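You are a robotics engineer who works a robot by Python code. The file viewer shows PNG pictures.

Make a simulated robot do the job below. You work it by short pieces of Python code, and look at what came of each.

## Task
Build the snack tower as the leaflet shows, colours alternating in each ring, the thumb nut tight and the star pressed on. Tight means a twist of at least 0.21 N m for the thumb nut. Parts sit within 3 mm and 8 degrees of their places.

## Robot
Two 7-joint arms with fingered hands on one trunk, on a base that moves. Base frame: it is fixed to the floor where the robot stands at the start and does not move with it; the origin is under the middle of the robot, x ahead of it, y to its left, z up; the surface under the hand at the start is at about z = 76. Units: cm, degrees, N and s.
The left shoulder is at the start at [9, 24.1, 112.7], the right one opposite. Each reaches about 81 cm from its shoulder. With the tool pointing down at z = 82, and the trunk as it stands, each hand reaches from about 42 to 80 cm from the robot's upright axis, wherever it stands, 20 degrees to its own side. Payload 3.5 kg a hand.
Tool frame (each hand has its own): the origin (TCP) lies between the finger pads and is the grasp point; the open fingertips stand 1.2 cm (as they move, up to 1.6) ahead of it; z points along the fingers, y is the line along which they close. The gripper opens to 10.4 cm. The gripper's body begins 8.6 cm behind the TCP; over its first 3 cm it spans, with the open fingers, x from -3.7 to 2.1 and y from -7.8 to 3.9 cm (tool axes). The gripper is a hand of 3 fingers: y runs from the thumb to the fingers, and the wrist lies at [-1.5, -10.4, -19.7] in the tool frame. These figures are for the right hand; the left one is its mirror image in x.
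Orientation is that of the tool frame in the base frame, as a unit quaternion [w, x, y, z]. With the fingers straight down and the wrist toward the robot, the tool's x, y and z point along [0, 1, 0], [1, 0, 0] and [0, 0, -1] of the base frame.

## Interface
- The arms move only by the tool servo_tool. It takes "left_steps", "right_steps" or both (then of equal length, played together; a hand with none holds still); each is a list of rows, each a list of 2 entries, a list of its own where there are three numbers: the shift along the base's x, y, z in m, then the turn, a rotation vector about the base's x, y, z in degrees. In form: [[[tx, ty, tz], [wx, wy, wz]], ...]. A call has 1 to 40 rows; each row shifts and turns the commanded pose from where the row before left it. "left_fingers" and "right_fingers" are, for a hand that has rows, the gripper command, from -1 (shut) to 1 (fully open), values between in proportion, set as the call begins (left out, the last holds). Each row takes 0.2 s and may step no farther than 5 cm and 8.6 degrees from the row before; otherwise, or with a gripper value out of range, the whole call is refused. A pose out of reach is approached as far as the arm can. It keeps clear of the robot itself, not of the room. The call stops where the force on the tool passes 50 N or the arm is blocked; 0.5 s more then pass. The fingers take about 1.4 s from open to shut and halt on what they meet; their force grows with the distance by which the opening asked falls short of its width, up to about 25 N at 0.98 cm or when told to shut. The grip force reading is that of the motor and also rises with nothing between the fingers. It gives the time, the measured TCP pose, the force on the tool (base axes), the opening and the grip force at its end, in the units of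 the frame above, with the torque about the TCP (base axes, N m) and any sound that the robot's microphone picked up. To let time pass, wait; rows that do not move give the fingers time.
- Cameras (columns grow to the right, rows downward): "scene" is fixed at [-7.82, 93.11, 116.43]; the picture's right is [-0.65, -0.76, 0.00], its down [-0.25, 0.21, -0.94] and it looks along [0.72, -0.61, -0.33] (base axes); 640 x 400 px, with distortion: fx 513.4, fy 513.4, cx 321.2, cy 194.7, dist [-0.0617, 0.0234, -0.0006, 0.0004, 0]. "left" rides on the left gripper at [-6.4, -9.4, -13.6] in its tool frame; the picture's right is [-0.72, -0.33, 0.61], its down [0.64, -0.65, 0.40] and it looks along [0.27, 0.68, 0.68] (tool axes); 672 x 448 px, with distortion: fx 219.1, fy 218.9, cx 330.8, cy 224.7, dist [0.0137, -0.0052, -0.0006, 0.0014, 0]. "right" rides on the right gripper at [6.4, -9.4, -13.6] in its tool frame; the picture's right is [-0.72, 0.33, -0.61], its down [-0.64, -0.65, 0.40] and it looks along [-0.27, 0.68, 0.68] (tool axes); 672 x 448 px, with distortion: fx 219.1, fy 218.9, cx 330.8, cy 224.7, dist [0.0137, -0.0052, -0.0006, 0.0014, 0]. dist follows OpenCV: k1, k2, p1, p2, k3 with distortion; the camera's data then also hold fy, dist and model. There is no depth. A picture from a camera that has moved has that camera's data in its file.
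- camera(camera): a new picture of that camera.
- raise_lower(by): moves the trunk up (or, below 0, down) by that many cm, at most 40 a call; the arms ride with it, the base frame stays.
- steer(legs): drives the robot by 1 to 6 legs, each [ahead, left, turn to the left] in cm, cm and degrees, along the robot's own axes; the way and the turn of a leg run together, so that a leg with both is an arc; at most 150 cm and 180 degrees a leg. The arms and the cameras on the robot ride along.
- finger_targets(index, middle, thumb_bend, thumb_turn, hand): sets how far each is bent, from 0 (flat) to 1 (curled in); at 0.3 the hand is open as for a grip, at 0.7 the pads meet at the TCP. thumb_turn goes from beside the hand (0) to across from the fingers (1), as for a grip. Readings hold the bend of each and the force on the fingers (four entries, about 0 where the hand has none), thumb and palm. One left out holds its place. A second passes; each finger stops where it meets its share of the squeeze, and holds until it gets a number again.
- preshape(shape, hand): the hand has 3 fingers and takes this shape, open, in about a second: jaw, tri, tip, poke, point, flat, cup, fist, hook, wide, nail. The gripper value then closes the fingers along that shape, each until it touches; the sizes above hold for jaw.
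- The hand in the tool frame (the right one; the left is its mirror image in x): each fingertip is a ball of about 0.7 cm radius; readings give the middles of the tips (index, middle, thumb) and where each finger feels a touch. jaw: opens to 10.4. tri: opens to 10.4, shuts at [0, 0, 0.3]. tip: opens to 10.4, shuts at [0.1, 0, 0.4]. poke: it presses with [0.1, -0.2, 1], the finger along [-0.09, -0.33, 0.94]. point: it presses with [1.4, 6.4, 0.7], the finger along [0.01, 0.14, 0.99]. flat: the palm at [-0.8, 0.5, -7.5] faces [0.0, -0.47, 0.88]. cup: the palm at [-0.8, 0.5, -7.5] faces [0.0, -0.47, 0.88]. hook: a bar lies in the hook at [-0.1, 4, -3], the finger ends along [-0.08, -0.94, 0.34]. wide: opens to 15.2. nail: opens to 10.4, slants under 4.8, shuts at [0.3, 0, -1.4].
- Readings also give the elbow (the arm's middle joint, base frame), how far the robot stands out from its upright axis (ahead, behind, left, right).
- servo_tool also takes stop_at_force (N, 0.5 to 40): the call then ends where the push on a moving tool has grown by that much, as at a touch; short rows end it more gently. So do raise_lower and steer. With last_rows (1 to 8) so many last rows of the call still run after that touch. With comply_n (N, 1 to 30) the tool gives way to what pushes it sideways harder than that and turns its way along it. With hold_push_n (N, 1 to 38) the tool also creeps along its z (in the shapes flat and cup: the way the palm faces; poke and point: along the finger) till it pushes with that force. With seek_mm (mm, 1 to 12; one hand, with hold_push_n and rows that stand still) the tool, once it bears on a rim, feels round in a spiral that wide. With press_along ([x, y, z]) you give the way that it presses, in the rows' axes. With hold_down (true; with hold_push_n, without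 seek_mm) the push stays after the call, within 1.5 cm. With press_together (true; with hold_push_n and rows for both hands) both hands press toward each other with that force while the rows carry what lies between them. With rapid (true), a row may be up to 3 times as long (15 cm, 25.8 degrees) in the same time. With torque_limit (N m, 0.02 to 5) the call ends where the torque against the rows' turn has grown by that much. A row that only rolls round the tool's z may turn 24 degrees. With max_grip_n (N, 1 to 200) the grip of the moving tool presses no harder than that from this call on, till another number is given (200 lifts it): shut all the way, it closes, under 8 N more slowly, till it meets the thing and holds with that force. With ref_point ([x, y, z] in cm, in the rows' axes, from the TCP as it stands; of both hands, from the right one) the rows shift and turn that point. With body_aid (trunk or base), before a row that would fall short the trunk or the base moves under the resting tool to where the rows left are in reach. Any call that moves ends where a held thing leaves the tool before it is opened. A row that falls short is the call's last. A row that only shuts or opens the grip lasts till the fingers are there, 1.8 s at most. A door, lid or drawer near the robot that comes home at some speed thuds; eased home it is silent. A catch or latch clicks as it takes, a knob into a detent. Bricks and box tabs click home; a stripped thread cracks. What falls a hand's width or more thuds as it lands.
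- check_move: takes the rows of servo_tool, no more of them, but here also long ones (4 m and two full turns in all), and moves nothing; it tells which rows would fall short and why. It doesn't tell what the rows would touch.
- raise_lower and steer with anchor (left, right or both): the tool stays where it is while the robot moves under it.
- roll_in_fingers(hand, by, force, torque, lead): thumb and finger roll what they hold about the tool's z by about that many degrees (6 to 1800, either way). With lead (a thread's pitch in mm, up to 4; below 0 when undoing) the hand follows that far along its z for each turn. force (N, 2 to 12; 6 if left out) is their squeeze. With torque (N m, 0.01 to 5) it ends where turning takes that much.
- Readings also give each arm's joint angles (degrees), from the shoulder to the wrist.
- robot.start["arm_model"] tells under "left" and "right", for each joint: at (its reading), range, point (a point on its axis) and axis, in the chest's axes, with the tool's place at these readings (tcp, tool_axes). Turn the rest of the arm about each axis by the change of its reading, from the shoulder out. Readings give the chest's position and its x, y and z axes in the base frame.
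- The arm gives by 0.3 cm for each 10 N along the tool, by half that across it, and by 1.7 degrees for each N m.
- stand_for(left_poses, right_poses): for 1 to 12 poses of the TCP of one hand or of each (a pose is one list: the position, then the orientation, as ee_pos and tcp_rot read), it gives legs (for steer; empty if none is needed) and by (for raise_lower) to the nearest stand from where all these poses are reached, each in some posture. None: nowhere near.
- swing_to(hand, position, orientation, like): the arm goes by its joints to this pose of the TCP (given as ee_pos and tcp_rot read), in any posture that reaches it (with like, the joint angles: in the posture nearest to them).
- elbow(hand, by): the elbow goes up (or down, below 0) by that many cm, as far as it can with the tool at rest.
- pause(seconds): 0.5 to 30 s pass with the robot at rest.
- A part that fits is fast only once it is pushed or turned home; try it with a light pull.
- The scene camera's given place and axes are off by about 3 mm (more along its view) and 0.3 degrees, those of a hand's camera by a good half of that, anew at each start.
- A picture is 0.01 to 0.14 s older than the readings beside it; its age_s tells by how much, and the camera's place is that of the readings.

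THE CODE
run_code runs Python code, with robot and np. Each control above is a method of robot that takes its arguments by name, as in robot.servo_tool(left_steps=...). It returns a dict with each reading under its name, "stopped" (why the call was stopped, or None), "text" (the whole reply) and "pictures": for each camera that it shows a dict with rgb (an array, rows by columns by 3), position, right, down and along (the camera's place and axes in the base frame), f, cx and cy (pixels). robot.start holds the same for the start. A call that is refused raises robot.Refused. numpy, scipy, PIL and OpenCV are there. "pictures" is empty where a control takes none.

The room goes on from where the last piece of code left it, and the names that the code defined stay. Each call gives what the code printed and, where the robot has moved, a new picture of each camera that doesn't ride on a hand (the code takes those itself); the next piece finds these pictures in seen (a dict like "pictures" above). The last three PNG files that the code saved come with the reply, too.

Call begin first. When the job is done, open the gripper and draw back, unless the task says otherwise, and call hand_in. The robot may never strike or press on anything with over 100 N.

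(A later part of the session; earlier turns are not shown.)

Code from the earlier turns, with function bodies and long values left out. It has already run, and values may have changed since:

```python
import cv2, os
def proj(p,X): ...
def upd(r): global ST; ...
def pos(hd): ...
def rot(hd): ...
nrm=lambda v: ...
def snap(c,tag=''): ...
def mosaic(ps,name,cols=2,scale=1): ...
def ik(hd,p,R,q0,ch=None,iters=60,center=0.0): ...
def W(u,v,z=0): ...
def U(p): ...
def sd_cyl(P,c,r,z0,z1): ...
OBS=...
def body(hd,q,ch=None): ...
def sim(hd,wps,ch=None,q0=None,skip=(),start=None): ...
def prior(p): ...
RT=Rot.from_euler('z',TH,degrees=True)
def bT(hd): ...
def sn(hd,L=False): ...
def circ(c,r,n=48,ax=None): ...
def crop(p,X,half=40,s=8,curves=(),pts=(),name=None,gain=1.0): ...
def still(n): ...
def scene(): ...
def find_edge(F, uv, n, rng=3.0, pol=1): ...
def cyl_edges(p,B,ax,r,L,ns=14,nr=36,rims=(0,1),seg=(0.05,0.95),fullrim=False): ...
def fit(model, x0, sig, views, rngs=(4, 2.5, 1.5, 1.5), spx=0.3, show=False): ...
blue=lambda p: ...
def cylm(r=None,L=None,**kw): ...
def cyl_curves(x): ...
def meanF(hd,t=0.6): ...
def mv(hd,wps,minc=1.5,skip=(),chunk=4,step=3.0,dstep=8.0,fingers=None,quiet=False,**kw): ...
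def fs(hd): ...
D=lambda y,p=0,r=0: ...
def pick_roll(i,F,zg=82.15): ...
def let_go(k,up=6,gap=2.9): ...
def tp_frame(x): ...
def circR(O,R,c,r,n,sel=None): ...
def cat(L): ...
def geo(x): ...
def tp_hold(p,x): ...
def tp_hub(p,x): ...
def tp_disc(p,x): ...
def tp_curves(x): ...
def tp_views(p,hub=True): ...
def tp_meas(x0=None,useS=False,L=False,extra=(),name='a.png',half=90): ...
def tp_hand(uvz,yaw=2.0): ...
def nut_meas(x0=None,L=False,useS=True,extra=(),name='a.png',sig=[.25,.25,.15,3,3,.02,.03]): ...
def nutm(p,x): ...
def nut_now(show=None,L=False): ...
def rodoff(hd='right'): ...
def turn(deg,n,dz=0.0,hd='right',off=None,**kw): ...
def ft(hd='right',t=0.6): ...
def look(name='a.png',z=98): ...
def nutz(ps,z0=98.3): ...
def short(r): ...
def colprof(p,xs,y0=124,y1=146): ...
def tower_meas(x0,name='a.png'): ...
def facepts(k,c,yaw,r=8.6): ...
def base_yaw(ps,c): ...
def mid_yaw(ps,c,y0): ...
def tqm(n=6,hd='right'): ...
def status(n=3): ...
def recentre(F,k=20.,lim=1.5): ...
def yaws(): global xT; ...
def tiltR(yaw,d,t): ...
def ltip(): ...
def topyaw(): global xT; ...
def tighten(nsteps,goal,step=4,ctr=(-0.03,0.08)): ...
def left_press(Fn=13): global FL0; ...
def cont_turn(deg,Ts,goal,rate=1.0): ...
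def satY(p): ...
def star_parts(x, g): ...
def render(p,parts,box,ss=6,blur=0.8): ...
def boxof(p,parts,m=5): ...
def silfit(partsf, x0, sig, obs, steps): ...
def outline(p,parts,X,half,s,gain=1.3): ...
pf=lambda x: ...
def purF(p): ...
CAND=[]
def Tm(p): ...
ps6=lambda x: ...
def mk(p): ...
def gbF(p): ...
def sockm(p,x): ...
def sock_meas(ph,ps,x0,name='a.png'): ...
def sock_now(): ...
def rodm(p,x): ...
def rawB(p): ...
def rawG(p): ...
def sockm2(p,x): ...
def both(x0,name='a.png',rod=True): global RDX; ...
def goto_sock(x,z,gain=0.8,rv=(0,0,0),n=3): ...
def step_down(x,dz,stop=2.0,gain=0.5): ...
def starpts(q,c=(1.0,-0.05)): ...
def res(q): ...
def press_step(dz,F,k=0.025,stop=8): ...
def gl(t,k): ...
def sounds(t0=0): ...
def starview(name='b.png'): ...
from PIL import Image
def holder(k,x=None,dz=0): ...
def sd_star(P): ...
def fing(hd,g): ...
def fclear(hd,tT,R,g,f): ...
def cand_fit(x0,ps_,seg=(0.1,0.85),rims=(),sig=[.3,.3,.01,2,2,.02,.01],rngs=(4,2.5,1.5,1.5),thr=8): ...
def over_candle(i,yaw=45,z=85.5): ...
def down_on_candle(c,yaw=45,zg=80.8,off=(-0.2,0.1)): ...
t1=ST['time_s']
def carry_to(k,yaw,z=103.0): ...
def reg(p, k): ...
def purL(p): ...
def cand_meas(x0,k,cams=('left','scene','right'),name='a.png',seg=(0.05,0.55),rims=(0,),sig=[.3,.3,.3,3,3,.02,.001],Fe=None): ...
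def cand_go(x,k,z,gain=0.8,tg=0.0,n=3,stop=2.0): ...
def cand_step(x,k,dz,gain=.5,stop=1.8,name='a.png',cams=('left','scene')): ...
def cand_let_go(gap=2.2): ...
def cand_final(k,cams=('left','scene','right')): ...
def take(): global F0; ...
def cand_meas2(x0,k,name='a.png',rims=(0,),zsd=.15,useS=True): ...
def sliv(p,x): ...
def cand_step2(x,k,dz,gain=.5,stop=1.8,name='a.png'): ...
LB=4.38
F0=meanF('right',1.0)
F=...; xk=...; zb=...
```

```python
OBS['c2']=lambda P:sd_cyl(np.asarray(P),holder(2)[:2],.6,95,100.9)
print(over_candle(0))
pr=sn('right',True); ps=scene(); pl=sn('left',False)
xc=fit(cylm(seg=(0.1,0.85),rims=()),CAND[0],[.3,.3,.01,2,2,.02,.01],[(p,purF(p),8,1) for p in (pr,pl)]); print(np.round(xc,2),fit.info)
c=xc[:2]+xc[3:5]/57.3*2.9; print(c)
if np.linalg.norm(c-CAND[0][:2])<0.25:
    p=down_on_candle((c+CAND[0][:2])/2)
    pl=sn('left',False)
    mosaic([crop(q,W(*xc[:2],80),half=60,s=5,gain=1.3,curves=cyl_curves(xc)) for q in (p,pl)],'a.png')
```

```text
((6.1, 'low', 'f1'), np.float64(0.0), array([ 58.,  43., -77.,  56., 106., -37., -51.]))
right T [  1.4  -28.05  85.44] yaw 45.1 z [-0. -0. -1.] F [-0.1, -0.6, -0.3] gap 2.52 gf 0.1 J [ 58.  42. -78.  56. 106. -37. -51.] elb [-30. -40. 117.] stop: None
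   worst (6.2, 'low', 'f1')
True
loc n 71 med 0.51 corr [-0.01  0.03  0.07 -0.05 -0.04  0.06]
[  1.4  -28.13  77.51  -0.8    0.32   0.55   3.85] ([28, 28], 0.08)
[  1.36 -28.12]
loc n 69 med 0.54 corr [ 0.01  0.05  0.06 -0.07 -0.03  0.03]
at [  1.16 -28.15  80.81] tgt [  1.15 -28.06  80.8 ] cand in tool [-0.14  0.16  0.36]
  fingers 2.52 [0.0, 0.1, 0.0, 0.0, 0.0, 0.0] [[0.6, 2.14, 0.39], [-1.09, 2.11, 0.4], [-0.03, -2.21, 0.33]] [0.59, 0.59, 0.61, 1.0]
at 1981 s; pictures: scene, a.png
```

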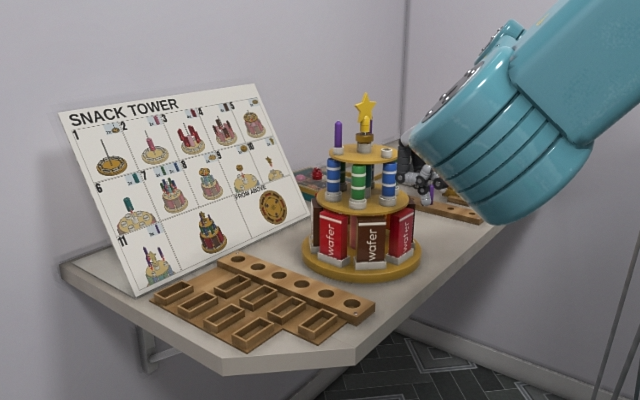

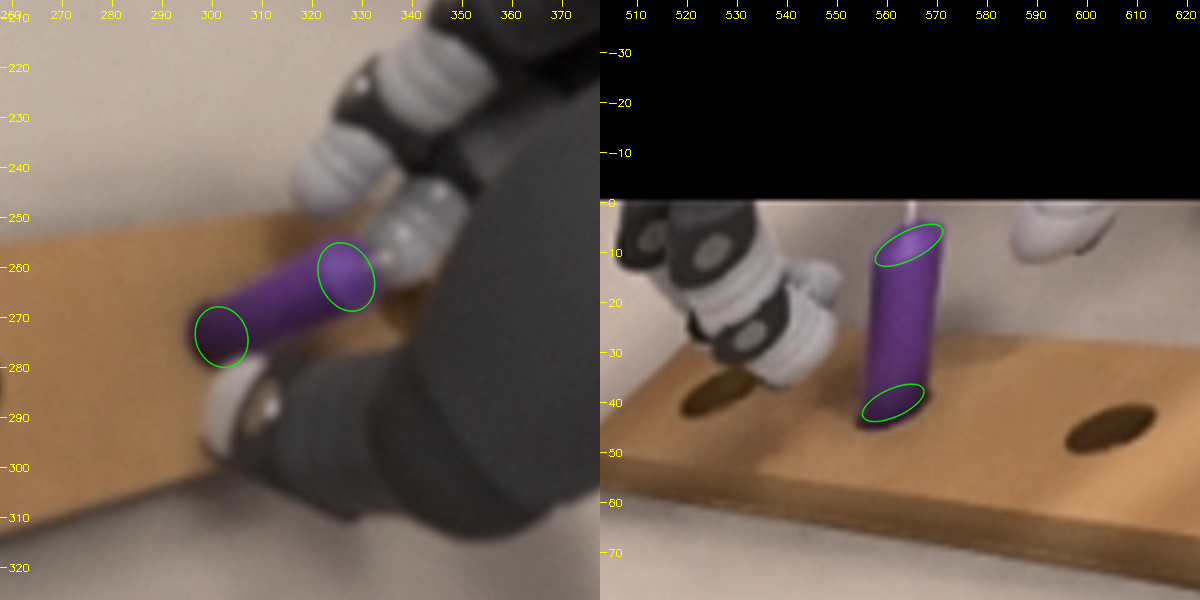

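```python
h=holder(1)
q,e=ik('right',W(h[0],h[1],99.2),D(85),np.array(ST['right_joint angles']),center=1.0)
C1,r1,n1=body('right',q); C2,r2,n2=body('left',np.array(ST['left_joint angles']))
d=np.linalg.norm(C1[:,None]-C2[None],axis=2)-r1[:,None]-r2[None]; i,j=np.unravel_index(d.argmin(),d.shape); print('arm-arm',round(d.min(),1),n1[i],n2[j],q.round())
ok=take(); print(ok)
if ok and ST['right_fingertips'][2][1]<-0.8 and d.min()>3:
    print(carry_to(1,85),sounds(t1)); t=U(pos('right'))
    xk=cand_meas([t[0],t[1],t[2]-4.4,0,0],1,cams=('left','scene')); fs('right'); print('LB',t[2]-xk[2])
```

```text
arm-arm 6.0 f1 f2 [ 63.  19. -63.  74.  82. -67. -41.]
  fingers 0.4 [4.2, 2.6, 0.0, 0.0, 6.0, 0.1] [[0.64, 1.06, 0.41], [-1.14, 0.74, 0.39], [0.0, -0.85, 0.22]] [0.67, 0.7, 0.68, 1.0]
dF [ 0.5  0.3 -0.3] [[0.31, 0.7, 0.37], [-0.6, 0.48, 0.43], [0.03, -0.29, 0.27]]
  fingers 0.37 [4.3, 2.6, 0.0, 0.0, 6.0, 0.0] [[0.64, 1.06, 0.41], [-1.14, 0.74, 0.39], [0.0, -0.85, 0.22]] [0.67, 0.7, 0.68, 1.0]
[[0.33, 0.69, 0.47], [-0.59, 0.49, 0.45], [-0.09, -0.3, 0.31]] []
True
clr [2.82, 2.52, 2.44, 2.16, 2.09, 1.97, 1.53]
((5.3, 'star', 'f1'), np.float64(0.0), array([ 82.,  24., -79.,  79.,  99., -62., -35.]))
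right T [ -3.23   0.43 106.86] yaw 85.2 z [-0. -0. -1.] F [0.5, -0.2, 0.6] gap 0.37 gf 4.4 J [ 82.  23. -81.  77. 100. -62. -37.] elb [-21. -31. 126.] stop: None
   worst (5.0, 'star', 'f1')
  fingers 0.37 [3.5, 1.4, 0.0, 0.0, 4.9, 0.1] [[0.7, 1.02, 0.43], [-1.22, 0.71, 0.46], [0.0, -0.85, 0.22]] [0.68, 0.7, 0.69, 1.0]
right T [ -3.56   0.4  103.  ] yaw 85.0 z [-0. -0. -1.] F [-0.3, -0.1, 0.8] gap 0.31 gf 4.3 J [ 78.  23. -82.  76.  98. -58. -39.] elb [-22. -31. 124.] stop: None
True []
candle [-3.47  0.51 98.58  0.2   1.36  0.57] ([42, 46], 0.07) err [-0.07 -0.17] above rim 2.58 [(np.float64(-0.03), np.float64(0.04)), (np.float64(-0.05), np.float64(-0.01))]
  fingers 0.31 [3.4, 1.5, 0.0, 0.1, 4.4, 0.1] [[0.68, 0.99, 0.38], [-1.22, 0.71, 0.46], [0.0, -0.85, 0.22]] [0.68, 0.7, 0.69, 1.0]
LB 4.417341033383408
at 2003 s; pictures: scene, a.png
```

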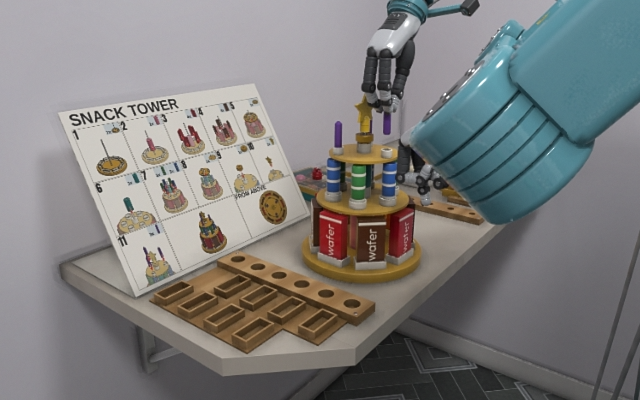

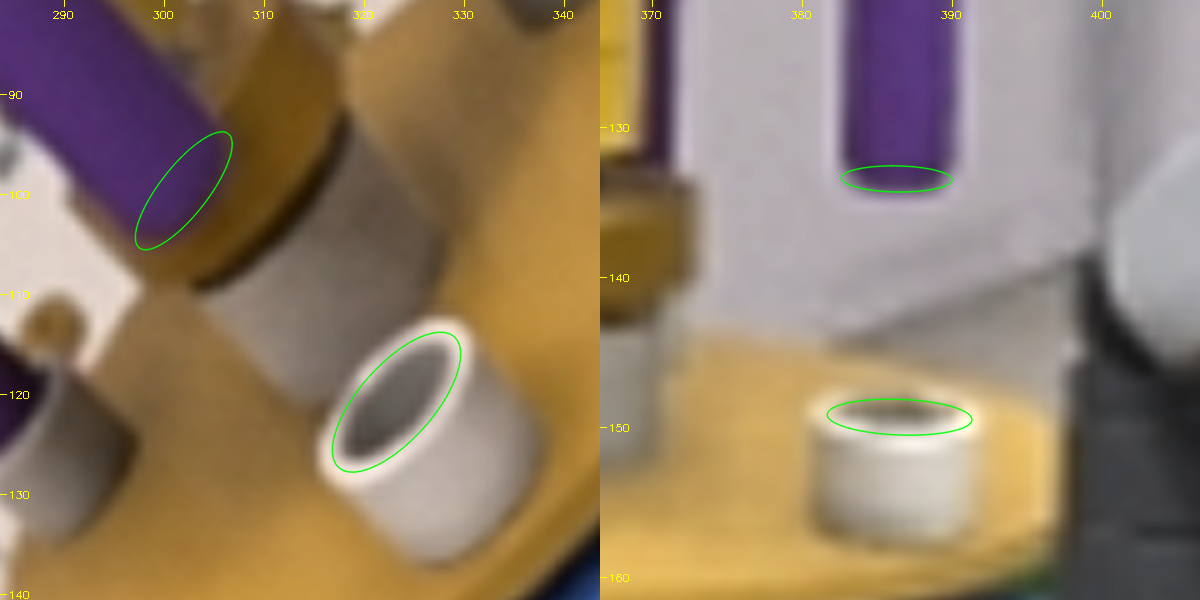

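```python
reg0=reg
def reg(p,k):
    q=reg0(p,k)
    if p['cam']=='scene' and k==1:
        h=holder(k); e1=q['right']
        def m(pp,s):
            return cyl_edges(pp,W(h[0],h[1],95.1)+s[0]*e1,np.array([0,0,1.]),s[1],0.8,rims=(),ns=8)
        s=fit(m,[0,.9],[.15,.05],[(q,blue(q),6,1)],rngs=(1.5,1.5))
        q['position']=q['position']-s[0]*e1; q['reg']=(np.round(np.r_[q['reg'][0][0]+s[0],s[1]],2),fit.info)
    return q
LB=4.42
xk=cand_meas(cand_go(xk,1,97.3,gain=.8,tg=0.6,n=4),1,cams=('left','scene'),name=None)
xk=cand_meas(cand_go(xk,1,96.75,gain=.6,n=2),1,cams=('left','scene'),seg=(0.1,0.55)); print(U(pos('right'))[2]-LB)
```

```text
candle [-3.46  0.33 97.27 -0.56  0.47  0.57] ([46, 46], 0.1) err [-0.08  0.01] above rim 1.27 [(np.float64(-0.02), np.float64(0.04)), (np.float64(-0.05), np.float64(0.83))]
candle [-3.53  0.37 96.75 -2.26 -0.29  0.57] ([46, 46], 0.08) err [-0.01 -0.02] above rim 0.75 [(np.float64(-0.03), np.float64(0.04)), (np.float64(-0.04), np.float64(0.83))]
96.62999999999998
at 2006 s; pictures: scene, a.png
```

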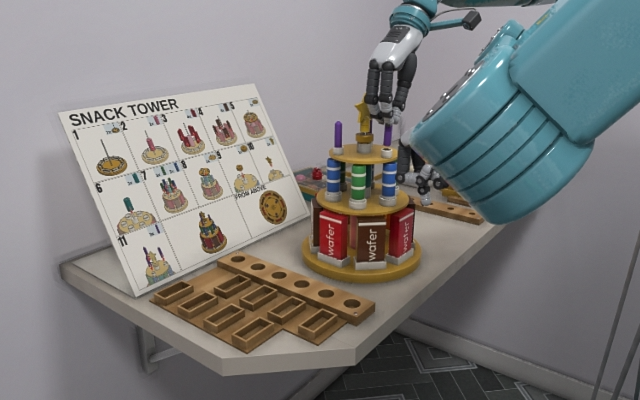

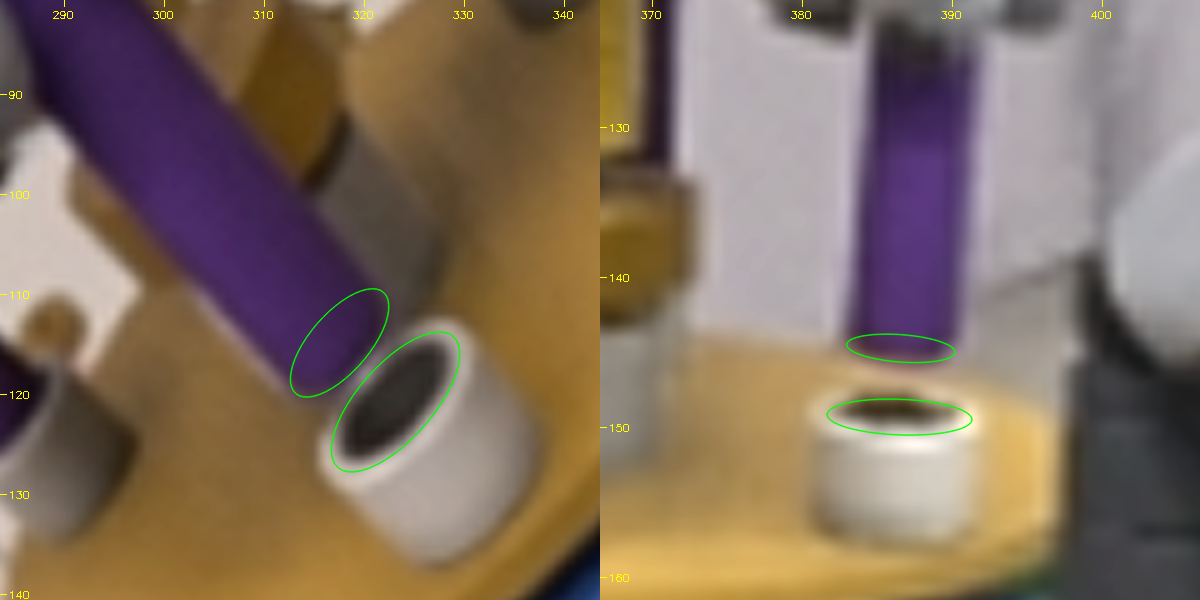

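```python
F0=meanF('right',1.0)
for i in range(12):
    er=np.linalg.norm(holder(1)[:2]-xk[:2]); zb=U(pos('right'))[2]-LB
    dz=0.2 if zb>96.55 else (0.12 if (er<0.07 or zb<96.0) else 0.03)
    xk,F,zb=cand_step(xk,1,dz)
    if np.linalg.norm(F)>1.3 or zb<95.65: break
```

```text
candle [-3.39  0.38 96.58 -3.57  0.02  0.57] ([27, 28], 0.07) err [-0.15 -0.04] above rim 0.58 [(np.float64(-0.03), np.float64(0.04)), (np.float64(-0.05), np.float64(0.83))]
      False F [-0.2 -0.2  0.5] bottom 96.58 [4.7, 3.6, 0.0, 0.0, 5.3] []
candle [-3.51  0.32 96.41 -2.31  1.79  0.57] ([28, 28], 0.07) err [-0.03  0.03] above rim 0.41 [(np.float64(-0.02), np.float64(0.05)), (np.float64(-0.04), np.float64(0.83))]
      False F [ 0.3 -0.2  0.3] bottom 96.41 [4.6, 3.6, 0.1, 0.0, 5.4] []
candle [-3.49  0.31 96.2  -2.3   1.7   0.57] ([28, 28], 0.06) err [-0.05  0.03] above rim 0.20 [(np.float64(-0.02), np.float64(0.05)), (np.float64(-0.02), np.float64(0.81))]
      False F [0.2 0.3 0.3] bottom 96.17 [4.7, 3.7, 0.1, 0.0, 5.3] []
candle [-3.6   0.26 96.2  -2.12  1.66  0.57] ([27, 28], 0.05) err [0.06 0.09] above rim 0.20 [(np.float64(-0.01), np.float64(0.06)), (np.float64(-0.04), np.float64(0.83))]
      False F [0.  0.4 0.3] bottom 96.10 [4.6, 3.6, 0.1, 0.0, 5.3] []
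candle [-3.52  0.32 96.2  -2.19  1.66  0.57] ([28, 28], 0.06) err [-0.02  0.03] above rim 0.20 [(np.float64(-0.02), np.float64(0.05)), (np.float64(-0.04), np.float64(0.83))]
      False F [-0.1  0.1  0. ] bottom 95.97 [4.6, 3.7, 0.1, 0.0, 5.3] []
candle [-3.58  0.26 96.2  -2.    1.56  0.57] ([26, 28], 0.04) err [0.04 0.09] above rim 0.20 [(np.float64(-0.01), np.float64(0.05)), (np.float64(-0.01), np.float64(0.81))]
      False F [0.5 0.3 0.4] bottom 96.14 [4.6, 3.6, 0.0, 0.0, 5.3] []
candle [-3.51  0.31 96.2  -2.31  1.65  0.57] ([28, 28], 0.07) err [-0.03  0.03] above rim 0.20 [(np.float64(-0.02), np.float64(0.06)), (np.float64(-0.03), np.float64(0.82))]
      False F [-0.1  0.2  0.2] bottom 95.85 [4.5, 3.6, 0.0, 0.0, 5.3] []
candle [-3.51  0.31 96.2  -2.34  1.57  0.57] ([28, 28], 0.07) err [-0.03  0.04] above rim 0.20 [(np.float64(-0.02), np.float64(0.06)), (np.float64(-0.03), np.float64(0.82))]
      False F [0.2 0.1 0.4] bottom 95.85 [4.7, 3.6, 0.0, 0.0, 5.3] []
candle [-3.54  0.39 96.2  -2.49  1.86  0.57] ([27, 28], 0.04) err [ 0.   -0.05] above rim 0.20 [(np.float64(-0.01), np.float64(0.06)), (np.float64(-0.02), np.float64(0.81))]
      False F [0.4 0.4 0.1] bottom 95.65 [4.5, 3.6, 0.0, 0.0, 5.3] []
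at 2022 s; pictures: scene, a.png
```

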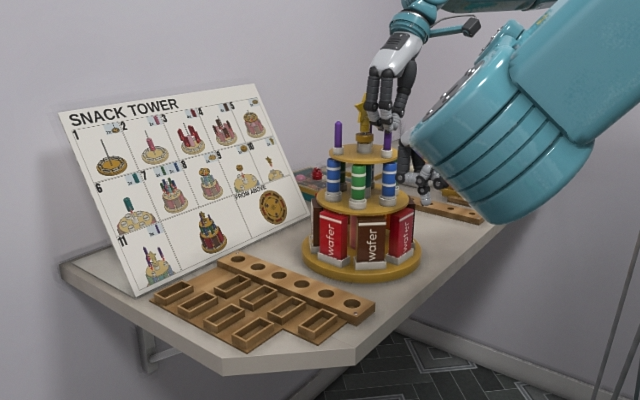

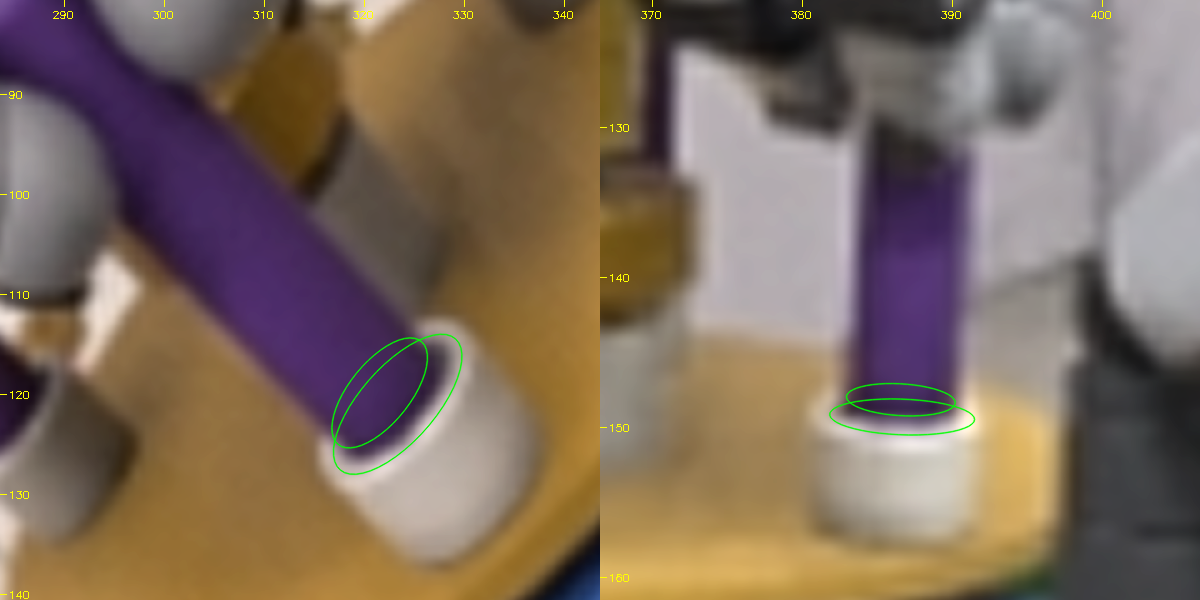

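```python
for i in range(12):
    xk,F,zb=cand_step(xk,1,0.15,gain=.2,stop=2.2,name='b.png')
    if F[2]>2.0 or np.hypot(*F[:2])>2 or zb<94.5 or sounds(t1): break
if zb<95.1 and np.hypot(*F[:2])<2:
    cand_let_go()
    xf=cand_final(1)
    mosaic([crop(p,W(*holder(1)[:2],98.2),half=(25 if p['cam']=='scene' else 50),s=(12 if p['cam']=='scene' else 6),gain=1.2,curves=cyl_curves(np.r_[xf[:6],3.6])) for p in cand_meas.P],'a.png')
```

```text
candle [-3.54  0.4  96.2  -2.75  1.8   0.57] ([27, 28], 0.03) err [ 0.   -0.05] above rim 0.20 [(np.float64(-0.02), np.float64(0.06)), (np.float64(-0.02), np.float64(0.81))]
      False F [ 0.1 -0.3  0.2] bottom 95.55 [4.4, 3.7, 0.0, 0.1, 5.2] []
candle [-3.58  0.4  96.2  -2.58  1.69  0.57] ([28, 28], 0.03) err [ 0.04 -0.05] above rim 0.20 [(np.float64(-0.01), np.float64(0.06)), (np.float64(-0.06), np.float64(0.84))]
      False F [ 0.4 -0.4  0.5] bottom 95.37 [4.5, 3.5, 0.1, 0.0, 5.4] []
candle [-3.48  0.45 96.2  -2.34  1.64  0.57] ([28, 28], 0.04) err [-0.05 -0.1 ] above rim 0.20 [(np.float64(-0.02), np.float64(0.07)), (np.float64(-0.04), np.float64(0.81))]
      False F [ 0.  0. -0.] bottom 95.18 [4.6, 3.6, 0.1, 0.1, 5.4] []
candle [-3.47  0.45 96.2  -2.2   1.66  0.57] ([28, 28], 0.06) err [-0.06 -0.11] above rim 0.20 [(np.float64(-0.01), np.float64(0.07)), (np.float64(-0.03), np.float64(0.8))]
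      False F [ 0.5 -0.2  0.3] bottom 95.18 [4.7, 3.6, 0.0, 0.1, 5.2] []
candle [-3.57  0.38 96.2  -2.31  1.73  0.57] ([28, 28], 0.05) err [ 0.03 -0.04] above rim 0.20 [(np.float64(-0.01), np.float64(0.06)), (np.float64(-0.03), np.float64(0.81))]
      False F [ 0.4 -0.2  0.2] bottom 95.14 [4.6, 3.6, 0.0, 0.0, 5.3] []
candle [-3.56  0.34 96.2  -3.45  1.57  0.57] ([27, 28], 0.05) err [0.02 0.  ] above rim 0.20 [(np.float64(-0.01), np.float64(0.06)), (np.float64(-0.02), np.float64(0.81))]
      False F [0.8 0.3 0.1] bottom 94.95 [4.4, 3.7, 0.0, 0.0, 5.3] []
candle [-3.55  0.33 96.2  -3.69  1.83  0.57] ([28, 28], 0.04) err [0.01 0.02] above rim 0.20 [(np.float64(-0.02), np.float64(0.08)), (np.float64(-0.02), np.float64(0.81))]
      False F [0.7 0.2 0.5] bottom 94.72 [4.6, 3.9, 0.1, 0.0, 5.5] []
candle [-3.51  0.33 96.2  -2.59  1.82  0.57] ([28, 28], 0.06) err [-0.03  0.02] above rim 0.20 [(np.float64(-0.01), np.float64(0.07)), (np.float64(-0.04), np.float64(0.82))]
      True F [ 0.1 -0.2 -0. ] bottom 94.77 [4.9, 3.7, 0.0, 0.1, 5.5] []
candle [-3.51  0.33 96.2  -2.79  1.82  0.57] ([28, 28], 0.07) err [-0.03  0.01] above rim 0.20 [(np.float64(-0.01), np.float64(0.07)), (np.float64(-0.05), np.float64(0.83))]
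      True F [ 0.2 -0.1  1. ] bottom 94.75 [4.9, 3.6, 0.1, 0.0, 5.6] []
candle [-3.57  0.36 96.2  -3.27  2.12  0.57] ([28, 28], 0.05) err [ 0.03 -0.02] above rim 0.20 [(np.float64(-0.02), np.float64(0.08)), (np.float64(-0.05), np.float64(0.83))]
      False F [ 0.5 -0.2  2.9] bottom 94.85 [4.6, 3.9, 0.0, 0.1, 5.9] []
clr [2.03, 2.5, 2.47, 2.58, 2.67, 2.84, 3.08]
  fingers 2.08 [0.0, 0.0, 0.1, 0.0, 0.1, 0.0] [[0.57, 1.81, 0.38], [-1.04, 1.85, 0.35], [-0.03, -1.89, 0.31]] [0.61, 0.62, 0.62, 1.0]
None []
candle [-3.5   0.31 96.2  -0.25  0.13  0.57] ([28, 28, 28], 0.1) err [-0.04  0.04] above rim 0.20 [(np.float64(-0.02), np.float64(0.06)), (np.float64(-0.05), np.float64(0.83)), (np.float64(0.06), np.float64(0.03))]
at 2047 s; pictures: scene, b.png, a.png
```

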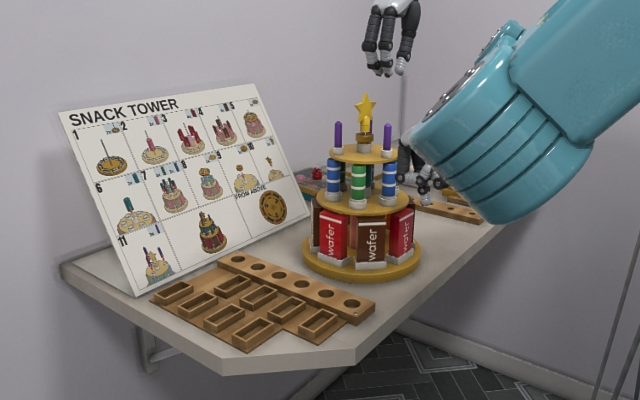

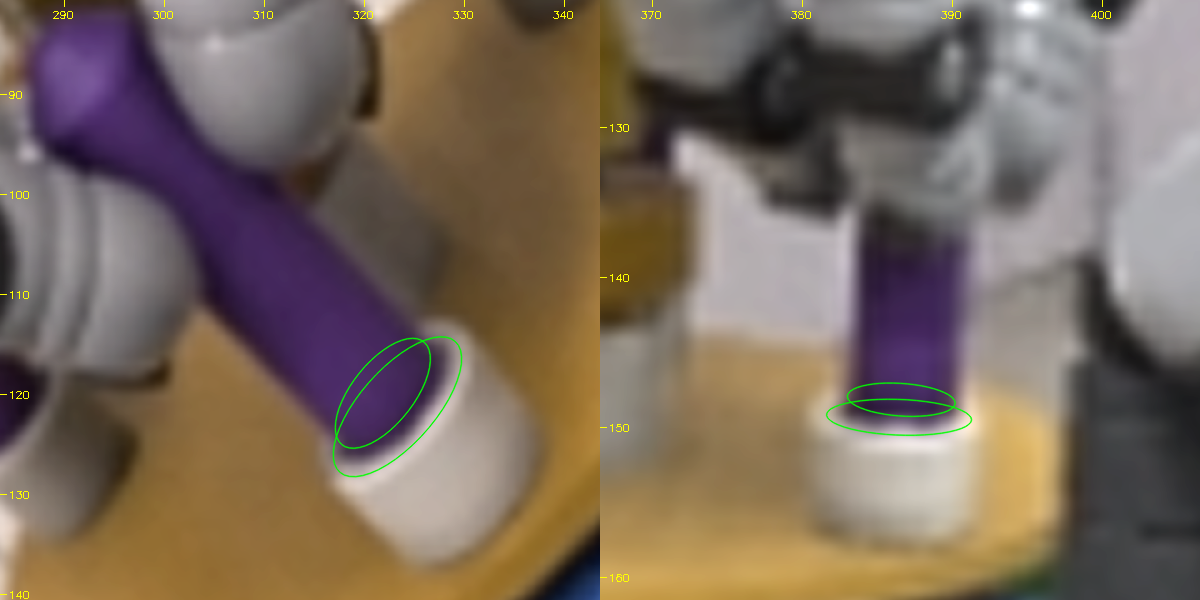

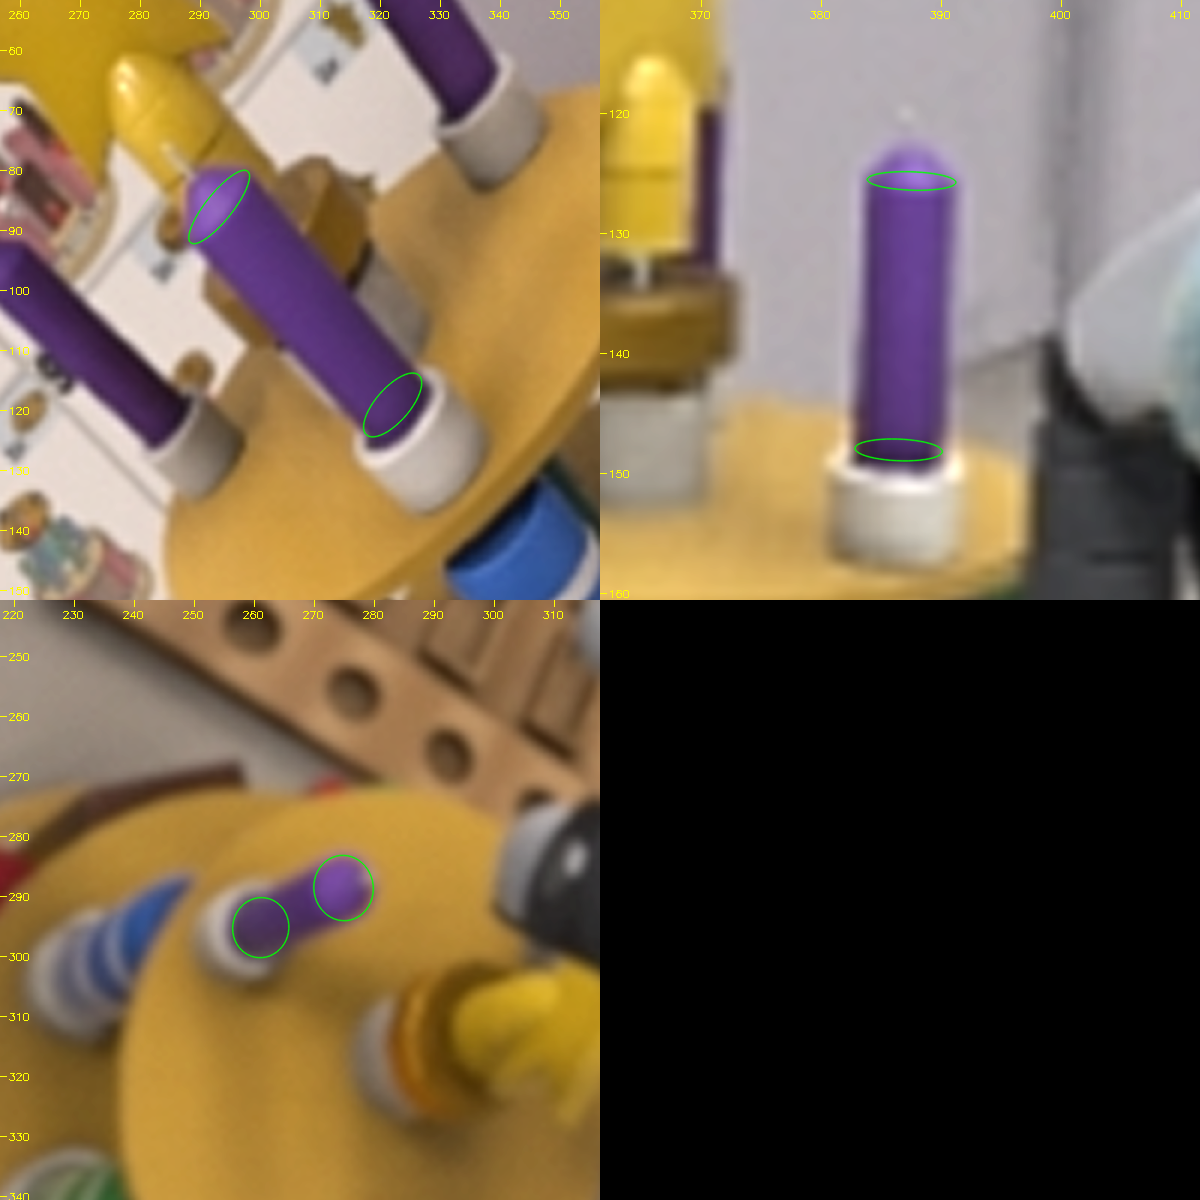

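```python
OBS['c1']=lambda P:sd_cyl(np.asarray(P),holder(1)[:2],.6,95,100.9)
t=U(pos('right'))
wps=[(W(t[0],t[1],113),rot('right')),(W(3,-14,112),D(55)),(W(12,-14,100),D(40))]
print(sim('right',wps)); print(mv('right',wps,minc=2.0))
pr=sn('right',True)
im=pr['rgb']; Image.fromarray(im).resize((1344,896),Image.LANCZOS).save('a.png')
print(sounds(0))
```

```text
((8.5, 'star', 'f1'), np.float64(0.02), array([ 79.,  22., -82.,  45.,  92., -47., -23.]))
right T [ 11.86 -13.97 100.01] yaw 40.1 z [-0.    0.01 -1.  ] F [0.0, -0.3, 1.0] gap 2.08 gf 0.1 J [ 78.  21. -79.  43.  91. -48. -24.] elb [-22. -30. 124.] stop: None
   worst (8.5, 'star', 'f1')
True
loc n 174 med 0.32 corr [-0.   -0.    0.04 -0.02  0.   -0.07]
[('179.2', 'thud'), ('1720.6', 'snap'), ('1747.2', 'pop'), ('1801.2', 'snap')]
at 2052 s; pictures: scene, a.png
```

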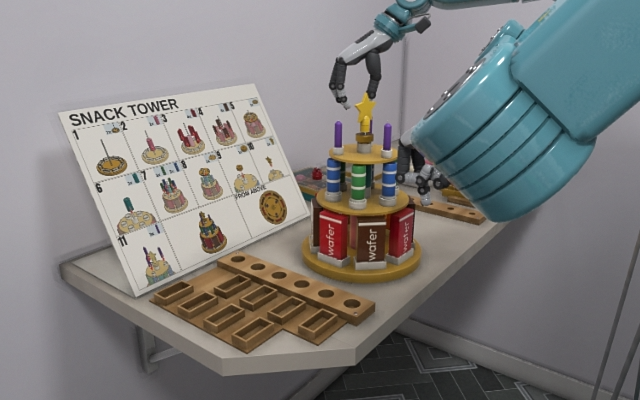

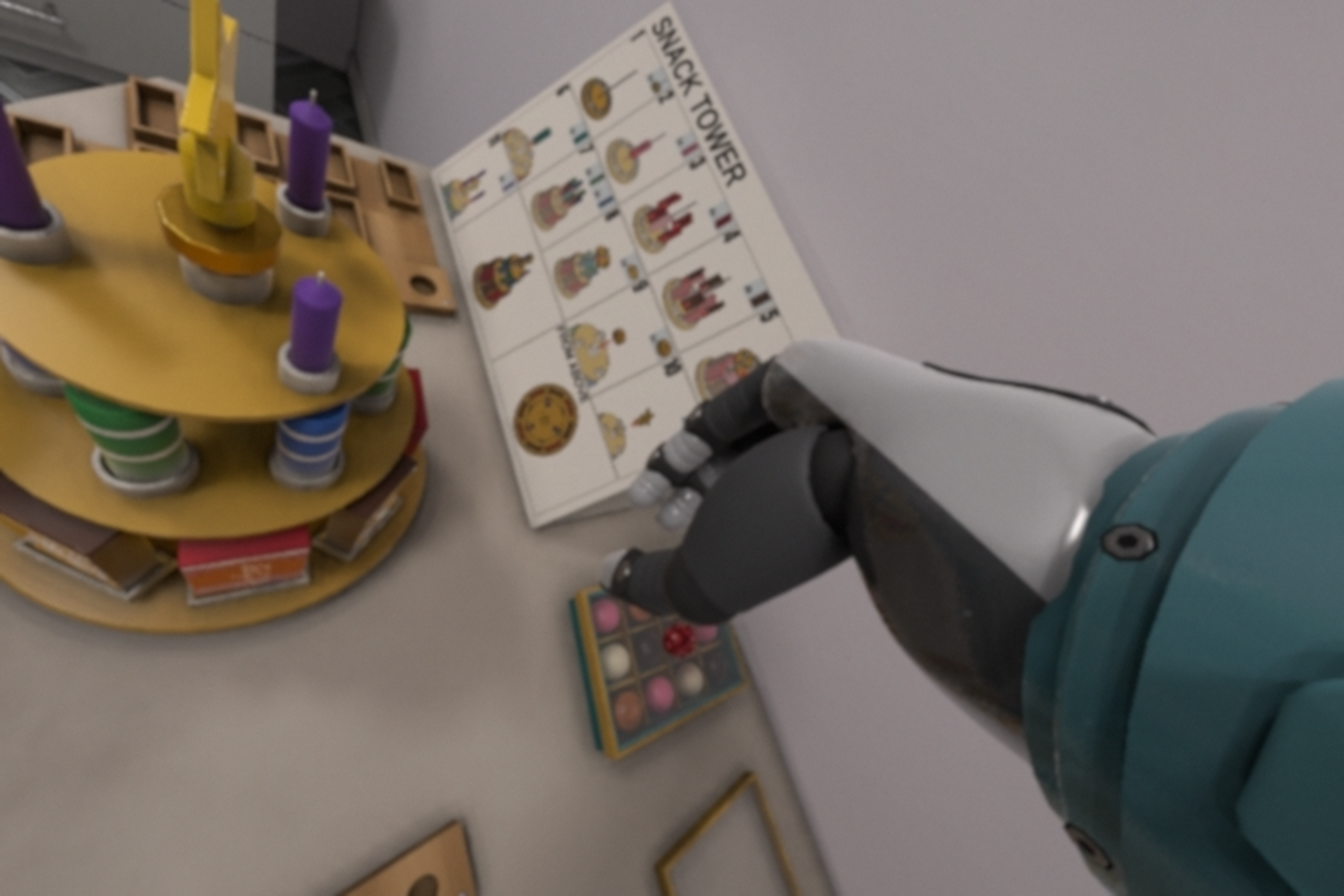

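```python
wps=[(W(8,-22,106),D(35)),(W(-14,-32,108),D(20))]
print(sim('right',wps)); print(mv('right',wps,minc=2.0))
wps=[(W(-17,14,98),D(-5)),(W(-18,28,106),D(-15))]
print(sim('left',wps)); print(mv('left',wps,minc=2.0))
upd(robot.preshape(shape='jaw',hand='left'))
r=upd(robot.servo_tool(left_steps=still(6),right_steps=still(6),left_fingers=1.0,right_fingers=1.0)); bT('left'); bT('right'); print(sounds(1801.3))
pl=sn('left',False); pr=sn('right',False); ps=scene()
Image.fromarray(np.vstack([pl['rgb'],pr['rgb']])).resize((1008,1344),Image.LANCZOS).save('a.png')
mosaic([crop(ps,W(1,0,90),half=110,s=4)],'b.png')
```

```text
((12.6, 'c2', 'f1'), np.float64(0.01), array([ 79.,  90., -84., 127.,  71., -49.,  24.]))
right T [-14.02 -31.83 108.2 ] yaw 20.1 z [-0. -0. -1.] F [-0.3, 0.0, -0.3] gap 2.08 gf 0.1 J [ 78.  90. -81. 128.  71. -50.  24.] elb [-47. -52. 131.] stop: None
   worst (12.6, 'c2', 'f1')
True
((8.0, 'top', 'f2'), np.float64(0.59), array([ 52.,  78., -60., 142.,  49., -65.,  52.]))
left T [-17.85  28.06 105.97] yaw -14.9 z [ 0.    0.01 -1.  ] F [-0.1, -0.2, -0.5] gap 0.01 gf 0.0 J [ 42.  78. -50. 143.  47. -67.  52.] elb [-43.  55. 126.] stop: None
   worst (8.0, 'top', 'f2')
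True
left T [-17.85  28.06 105.94] yaw -14.9 z [ 0.  0. -1.] F [-0.1, 0.3, -0.4] gap 10.26 gf 0.1 J [ 42.  77. -50. 143.  47. -67.  52.] elb [-44.  55. 125.] stop: None
right T [-14.03 -31.82 108.2 ] yaw 20.2 z [-0. -0. -1.] F [0.5, -0.5, -0.4] gap 9.61 gf 0.0 J [ 78.  89. -81. 128.  71. -50.  24.] elb [-46. -52. 131.] stop: None
[]
at 2069 s; pictures: scene, a.png, b.png
```

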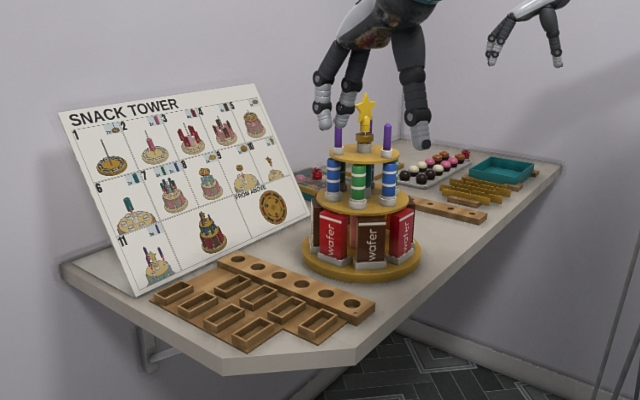

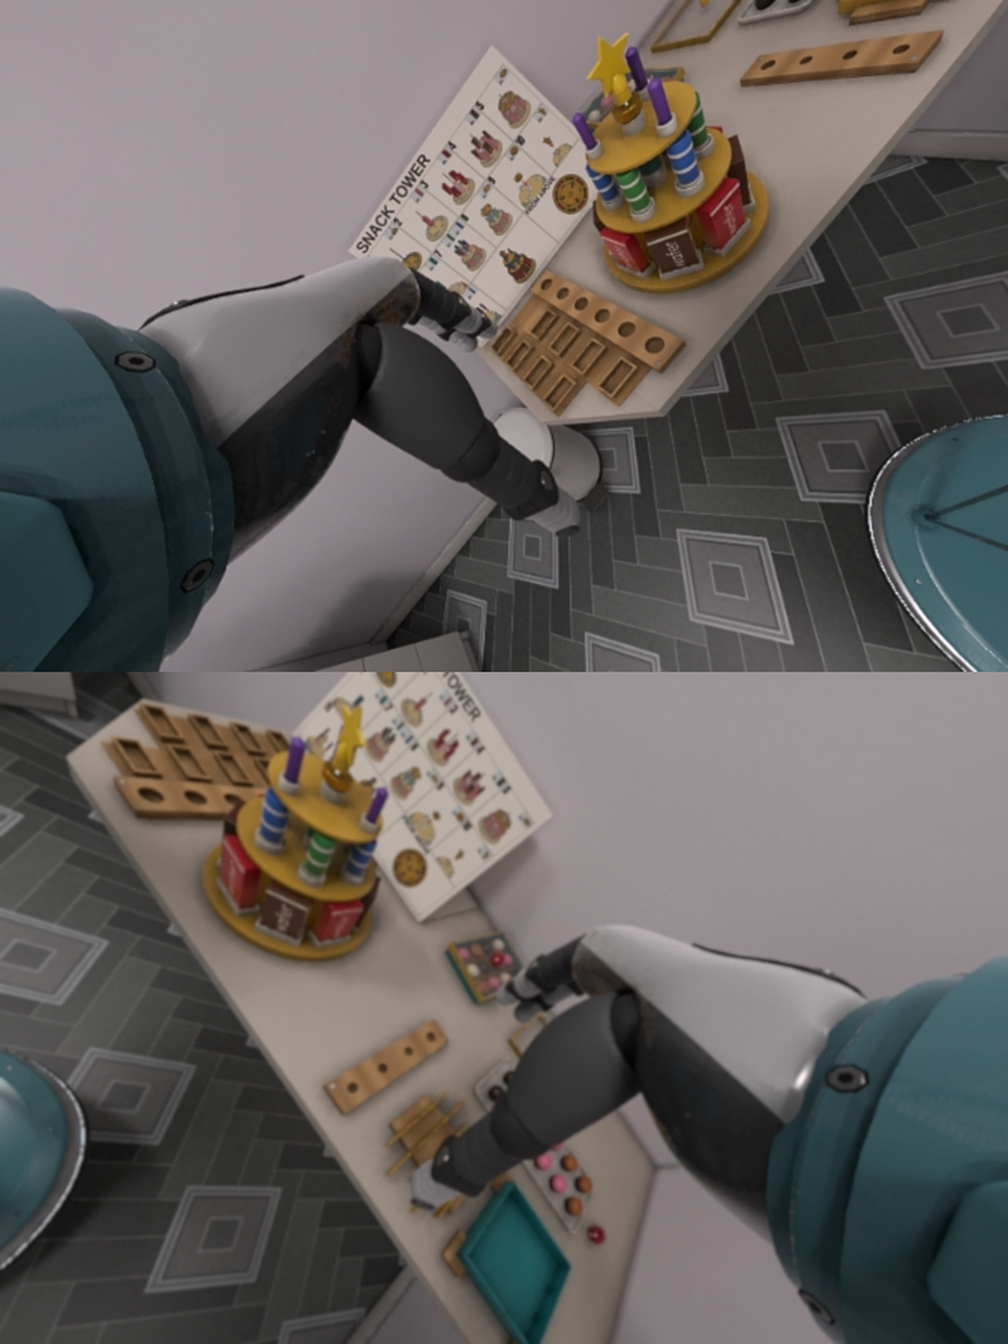

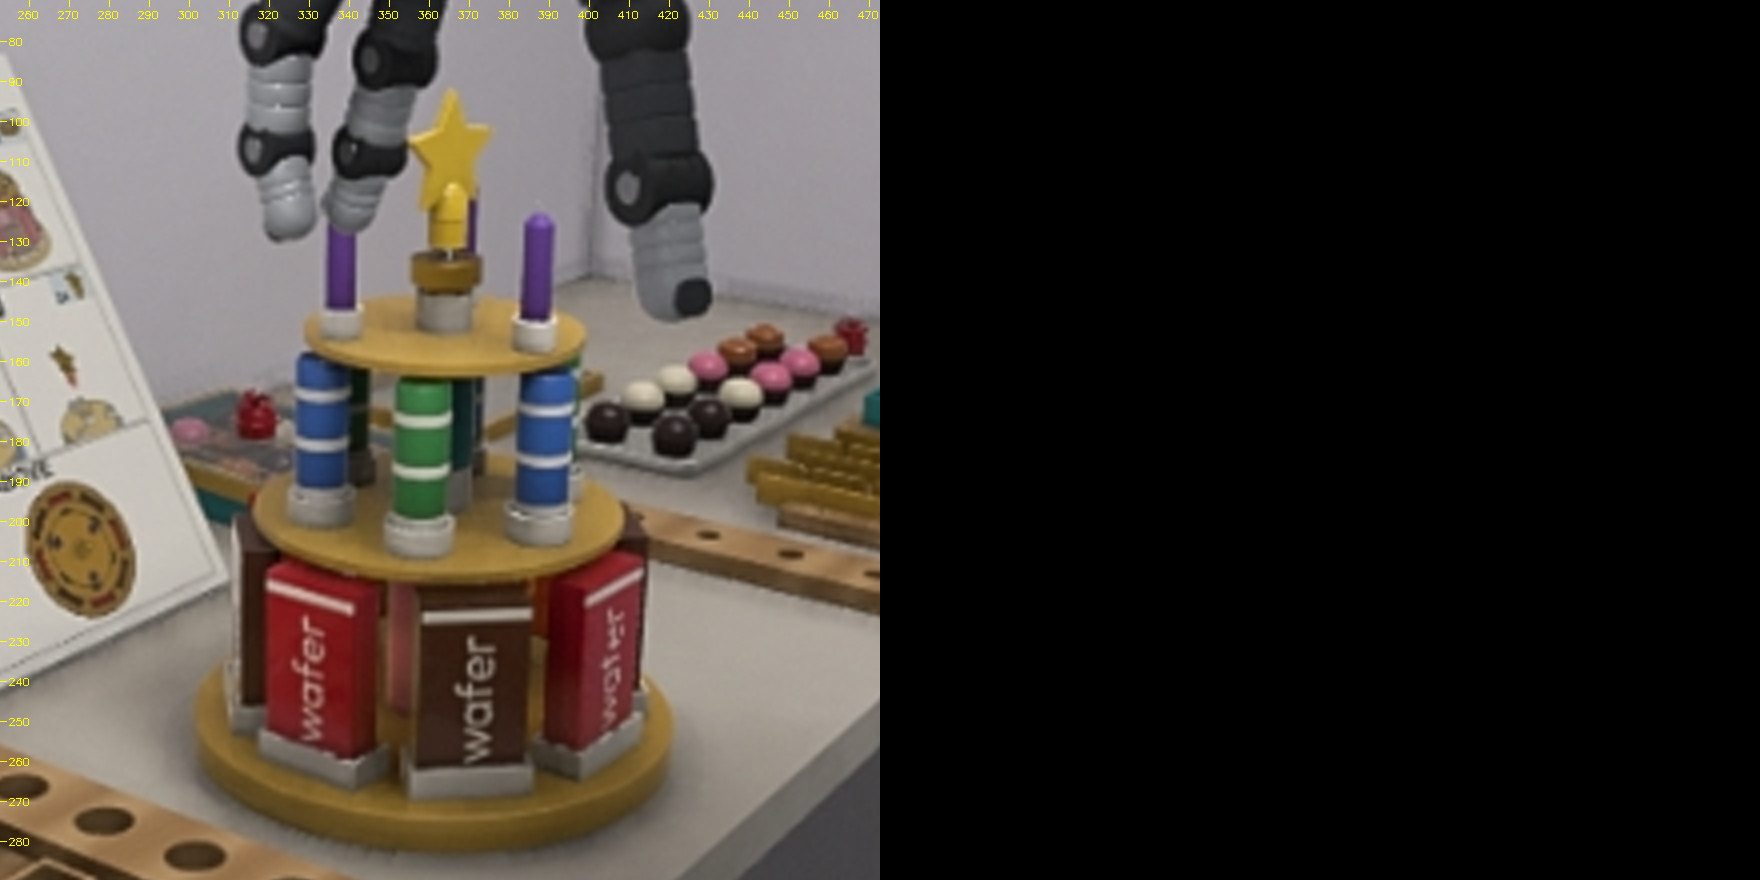

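```python
wps=[(W(-12,30,120),D(-25))]
print(sim('left',wps)); print(mv('left',wps,minc=2.0))
upd(robot.pause(seconds=2))
a=robot.start['pictures']['scene']['rgb']; b=robot.camera(camera='scene')['pictures']['scene']['rgb']
Image.fromarray(np.vstack([a[60:390,40:600],b[60:390,40:600]])).resize((1120,1320),Image.LANCZOS).save('a.png')
print(sounds(1801.3))
```

```text
((28.1, 'top', 'f1'), np.float64(0.0), array([ 66.,  69., -39., 125.,  80., -82.,  25.]))
left T [-12.09  30.14 120.28] yaw -25.1 z [ 0. -0. -1.] F [0.2, -0.4, -0.4] gap 10.26 gf 0.0 J [ 66.  69. -38. 125.  80. -83.  25.] elb [-38.  54. 127.] stop: None
   worst (28.1, 'top', 'f1')
True
[]
at 2076 s; pictures: scene, a.png
```

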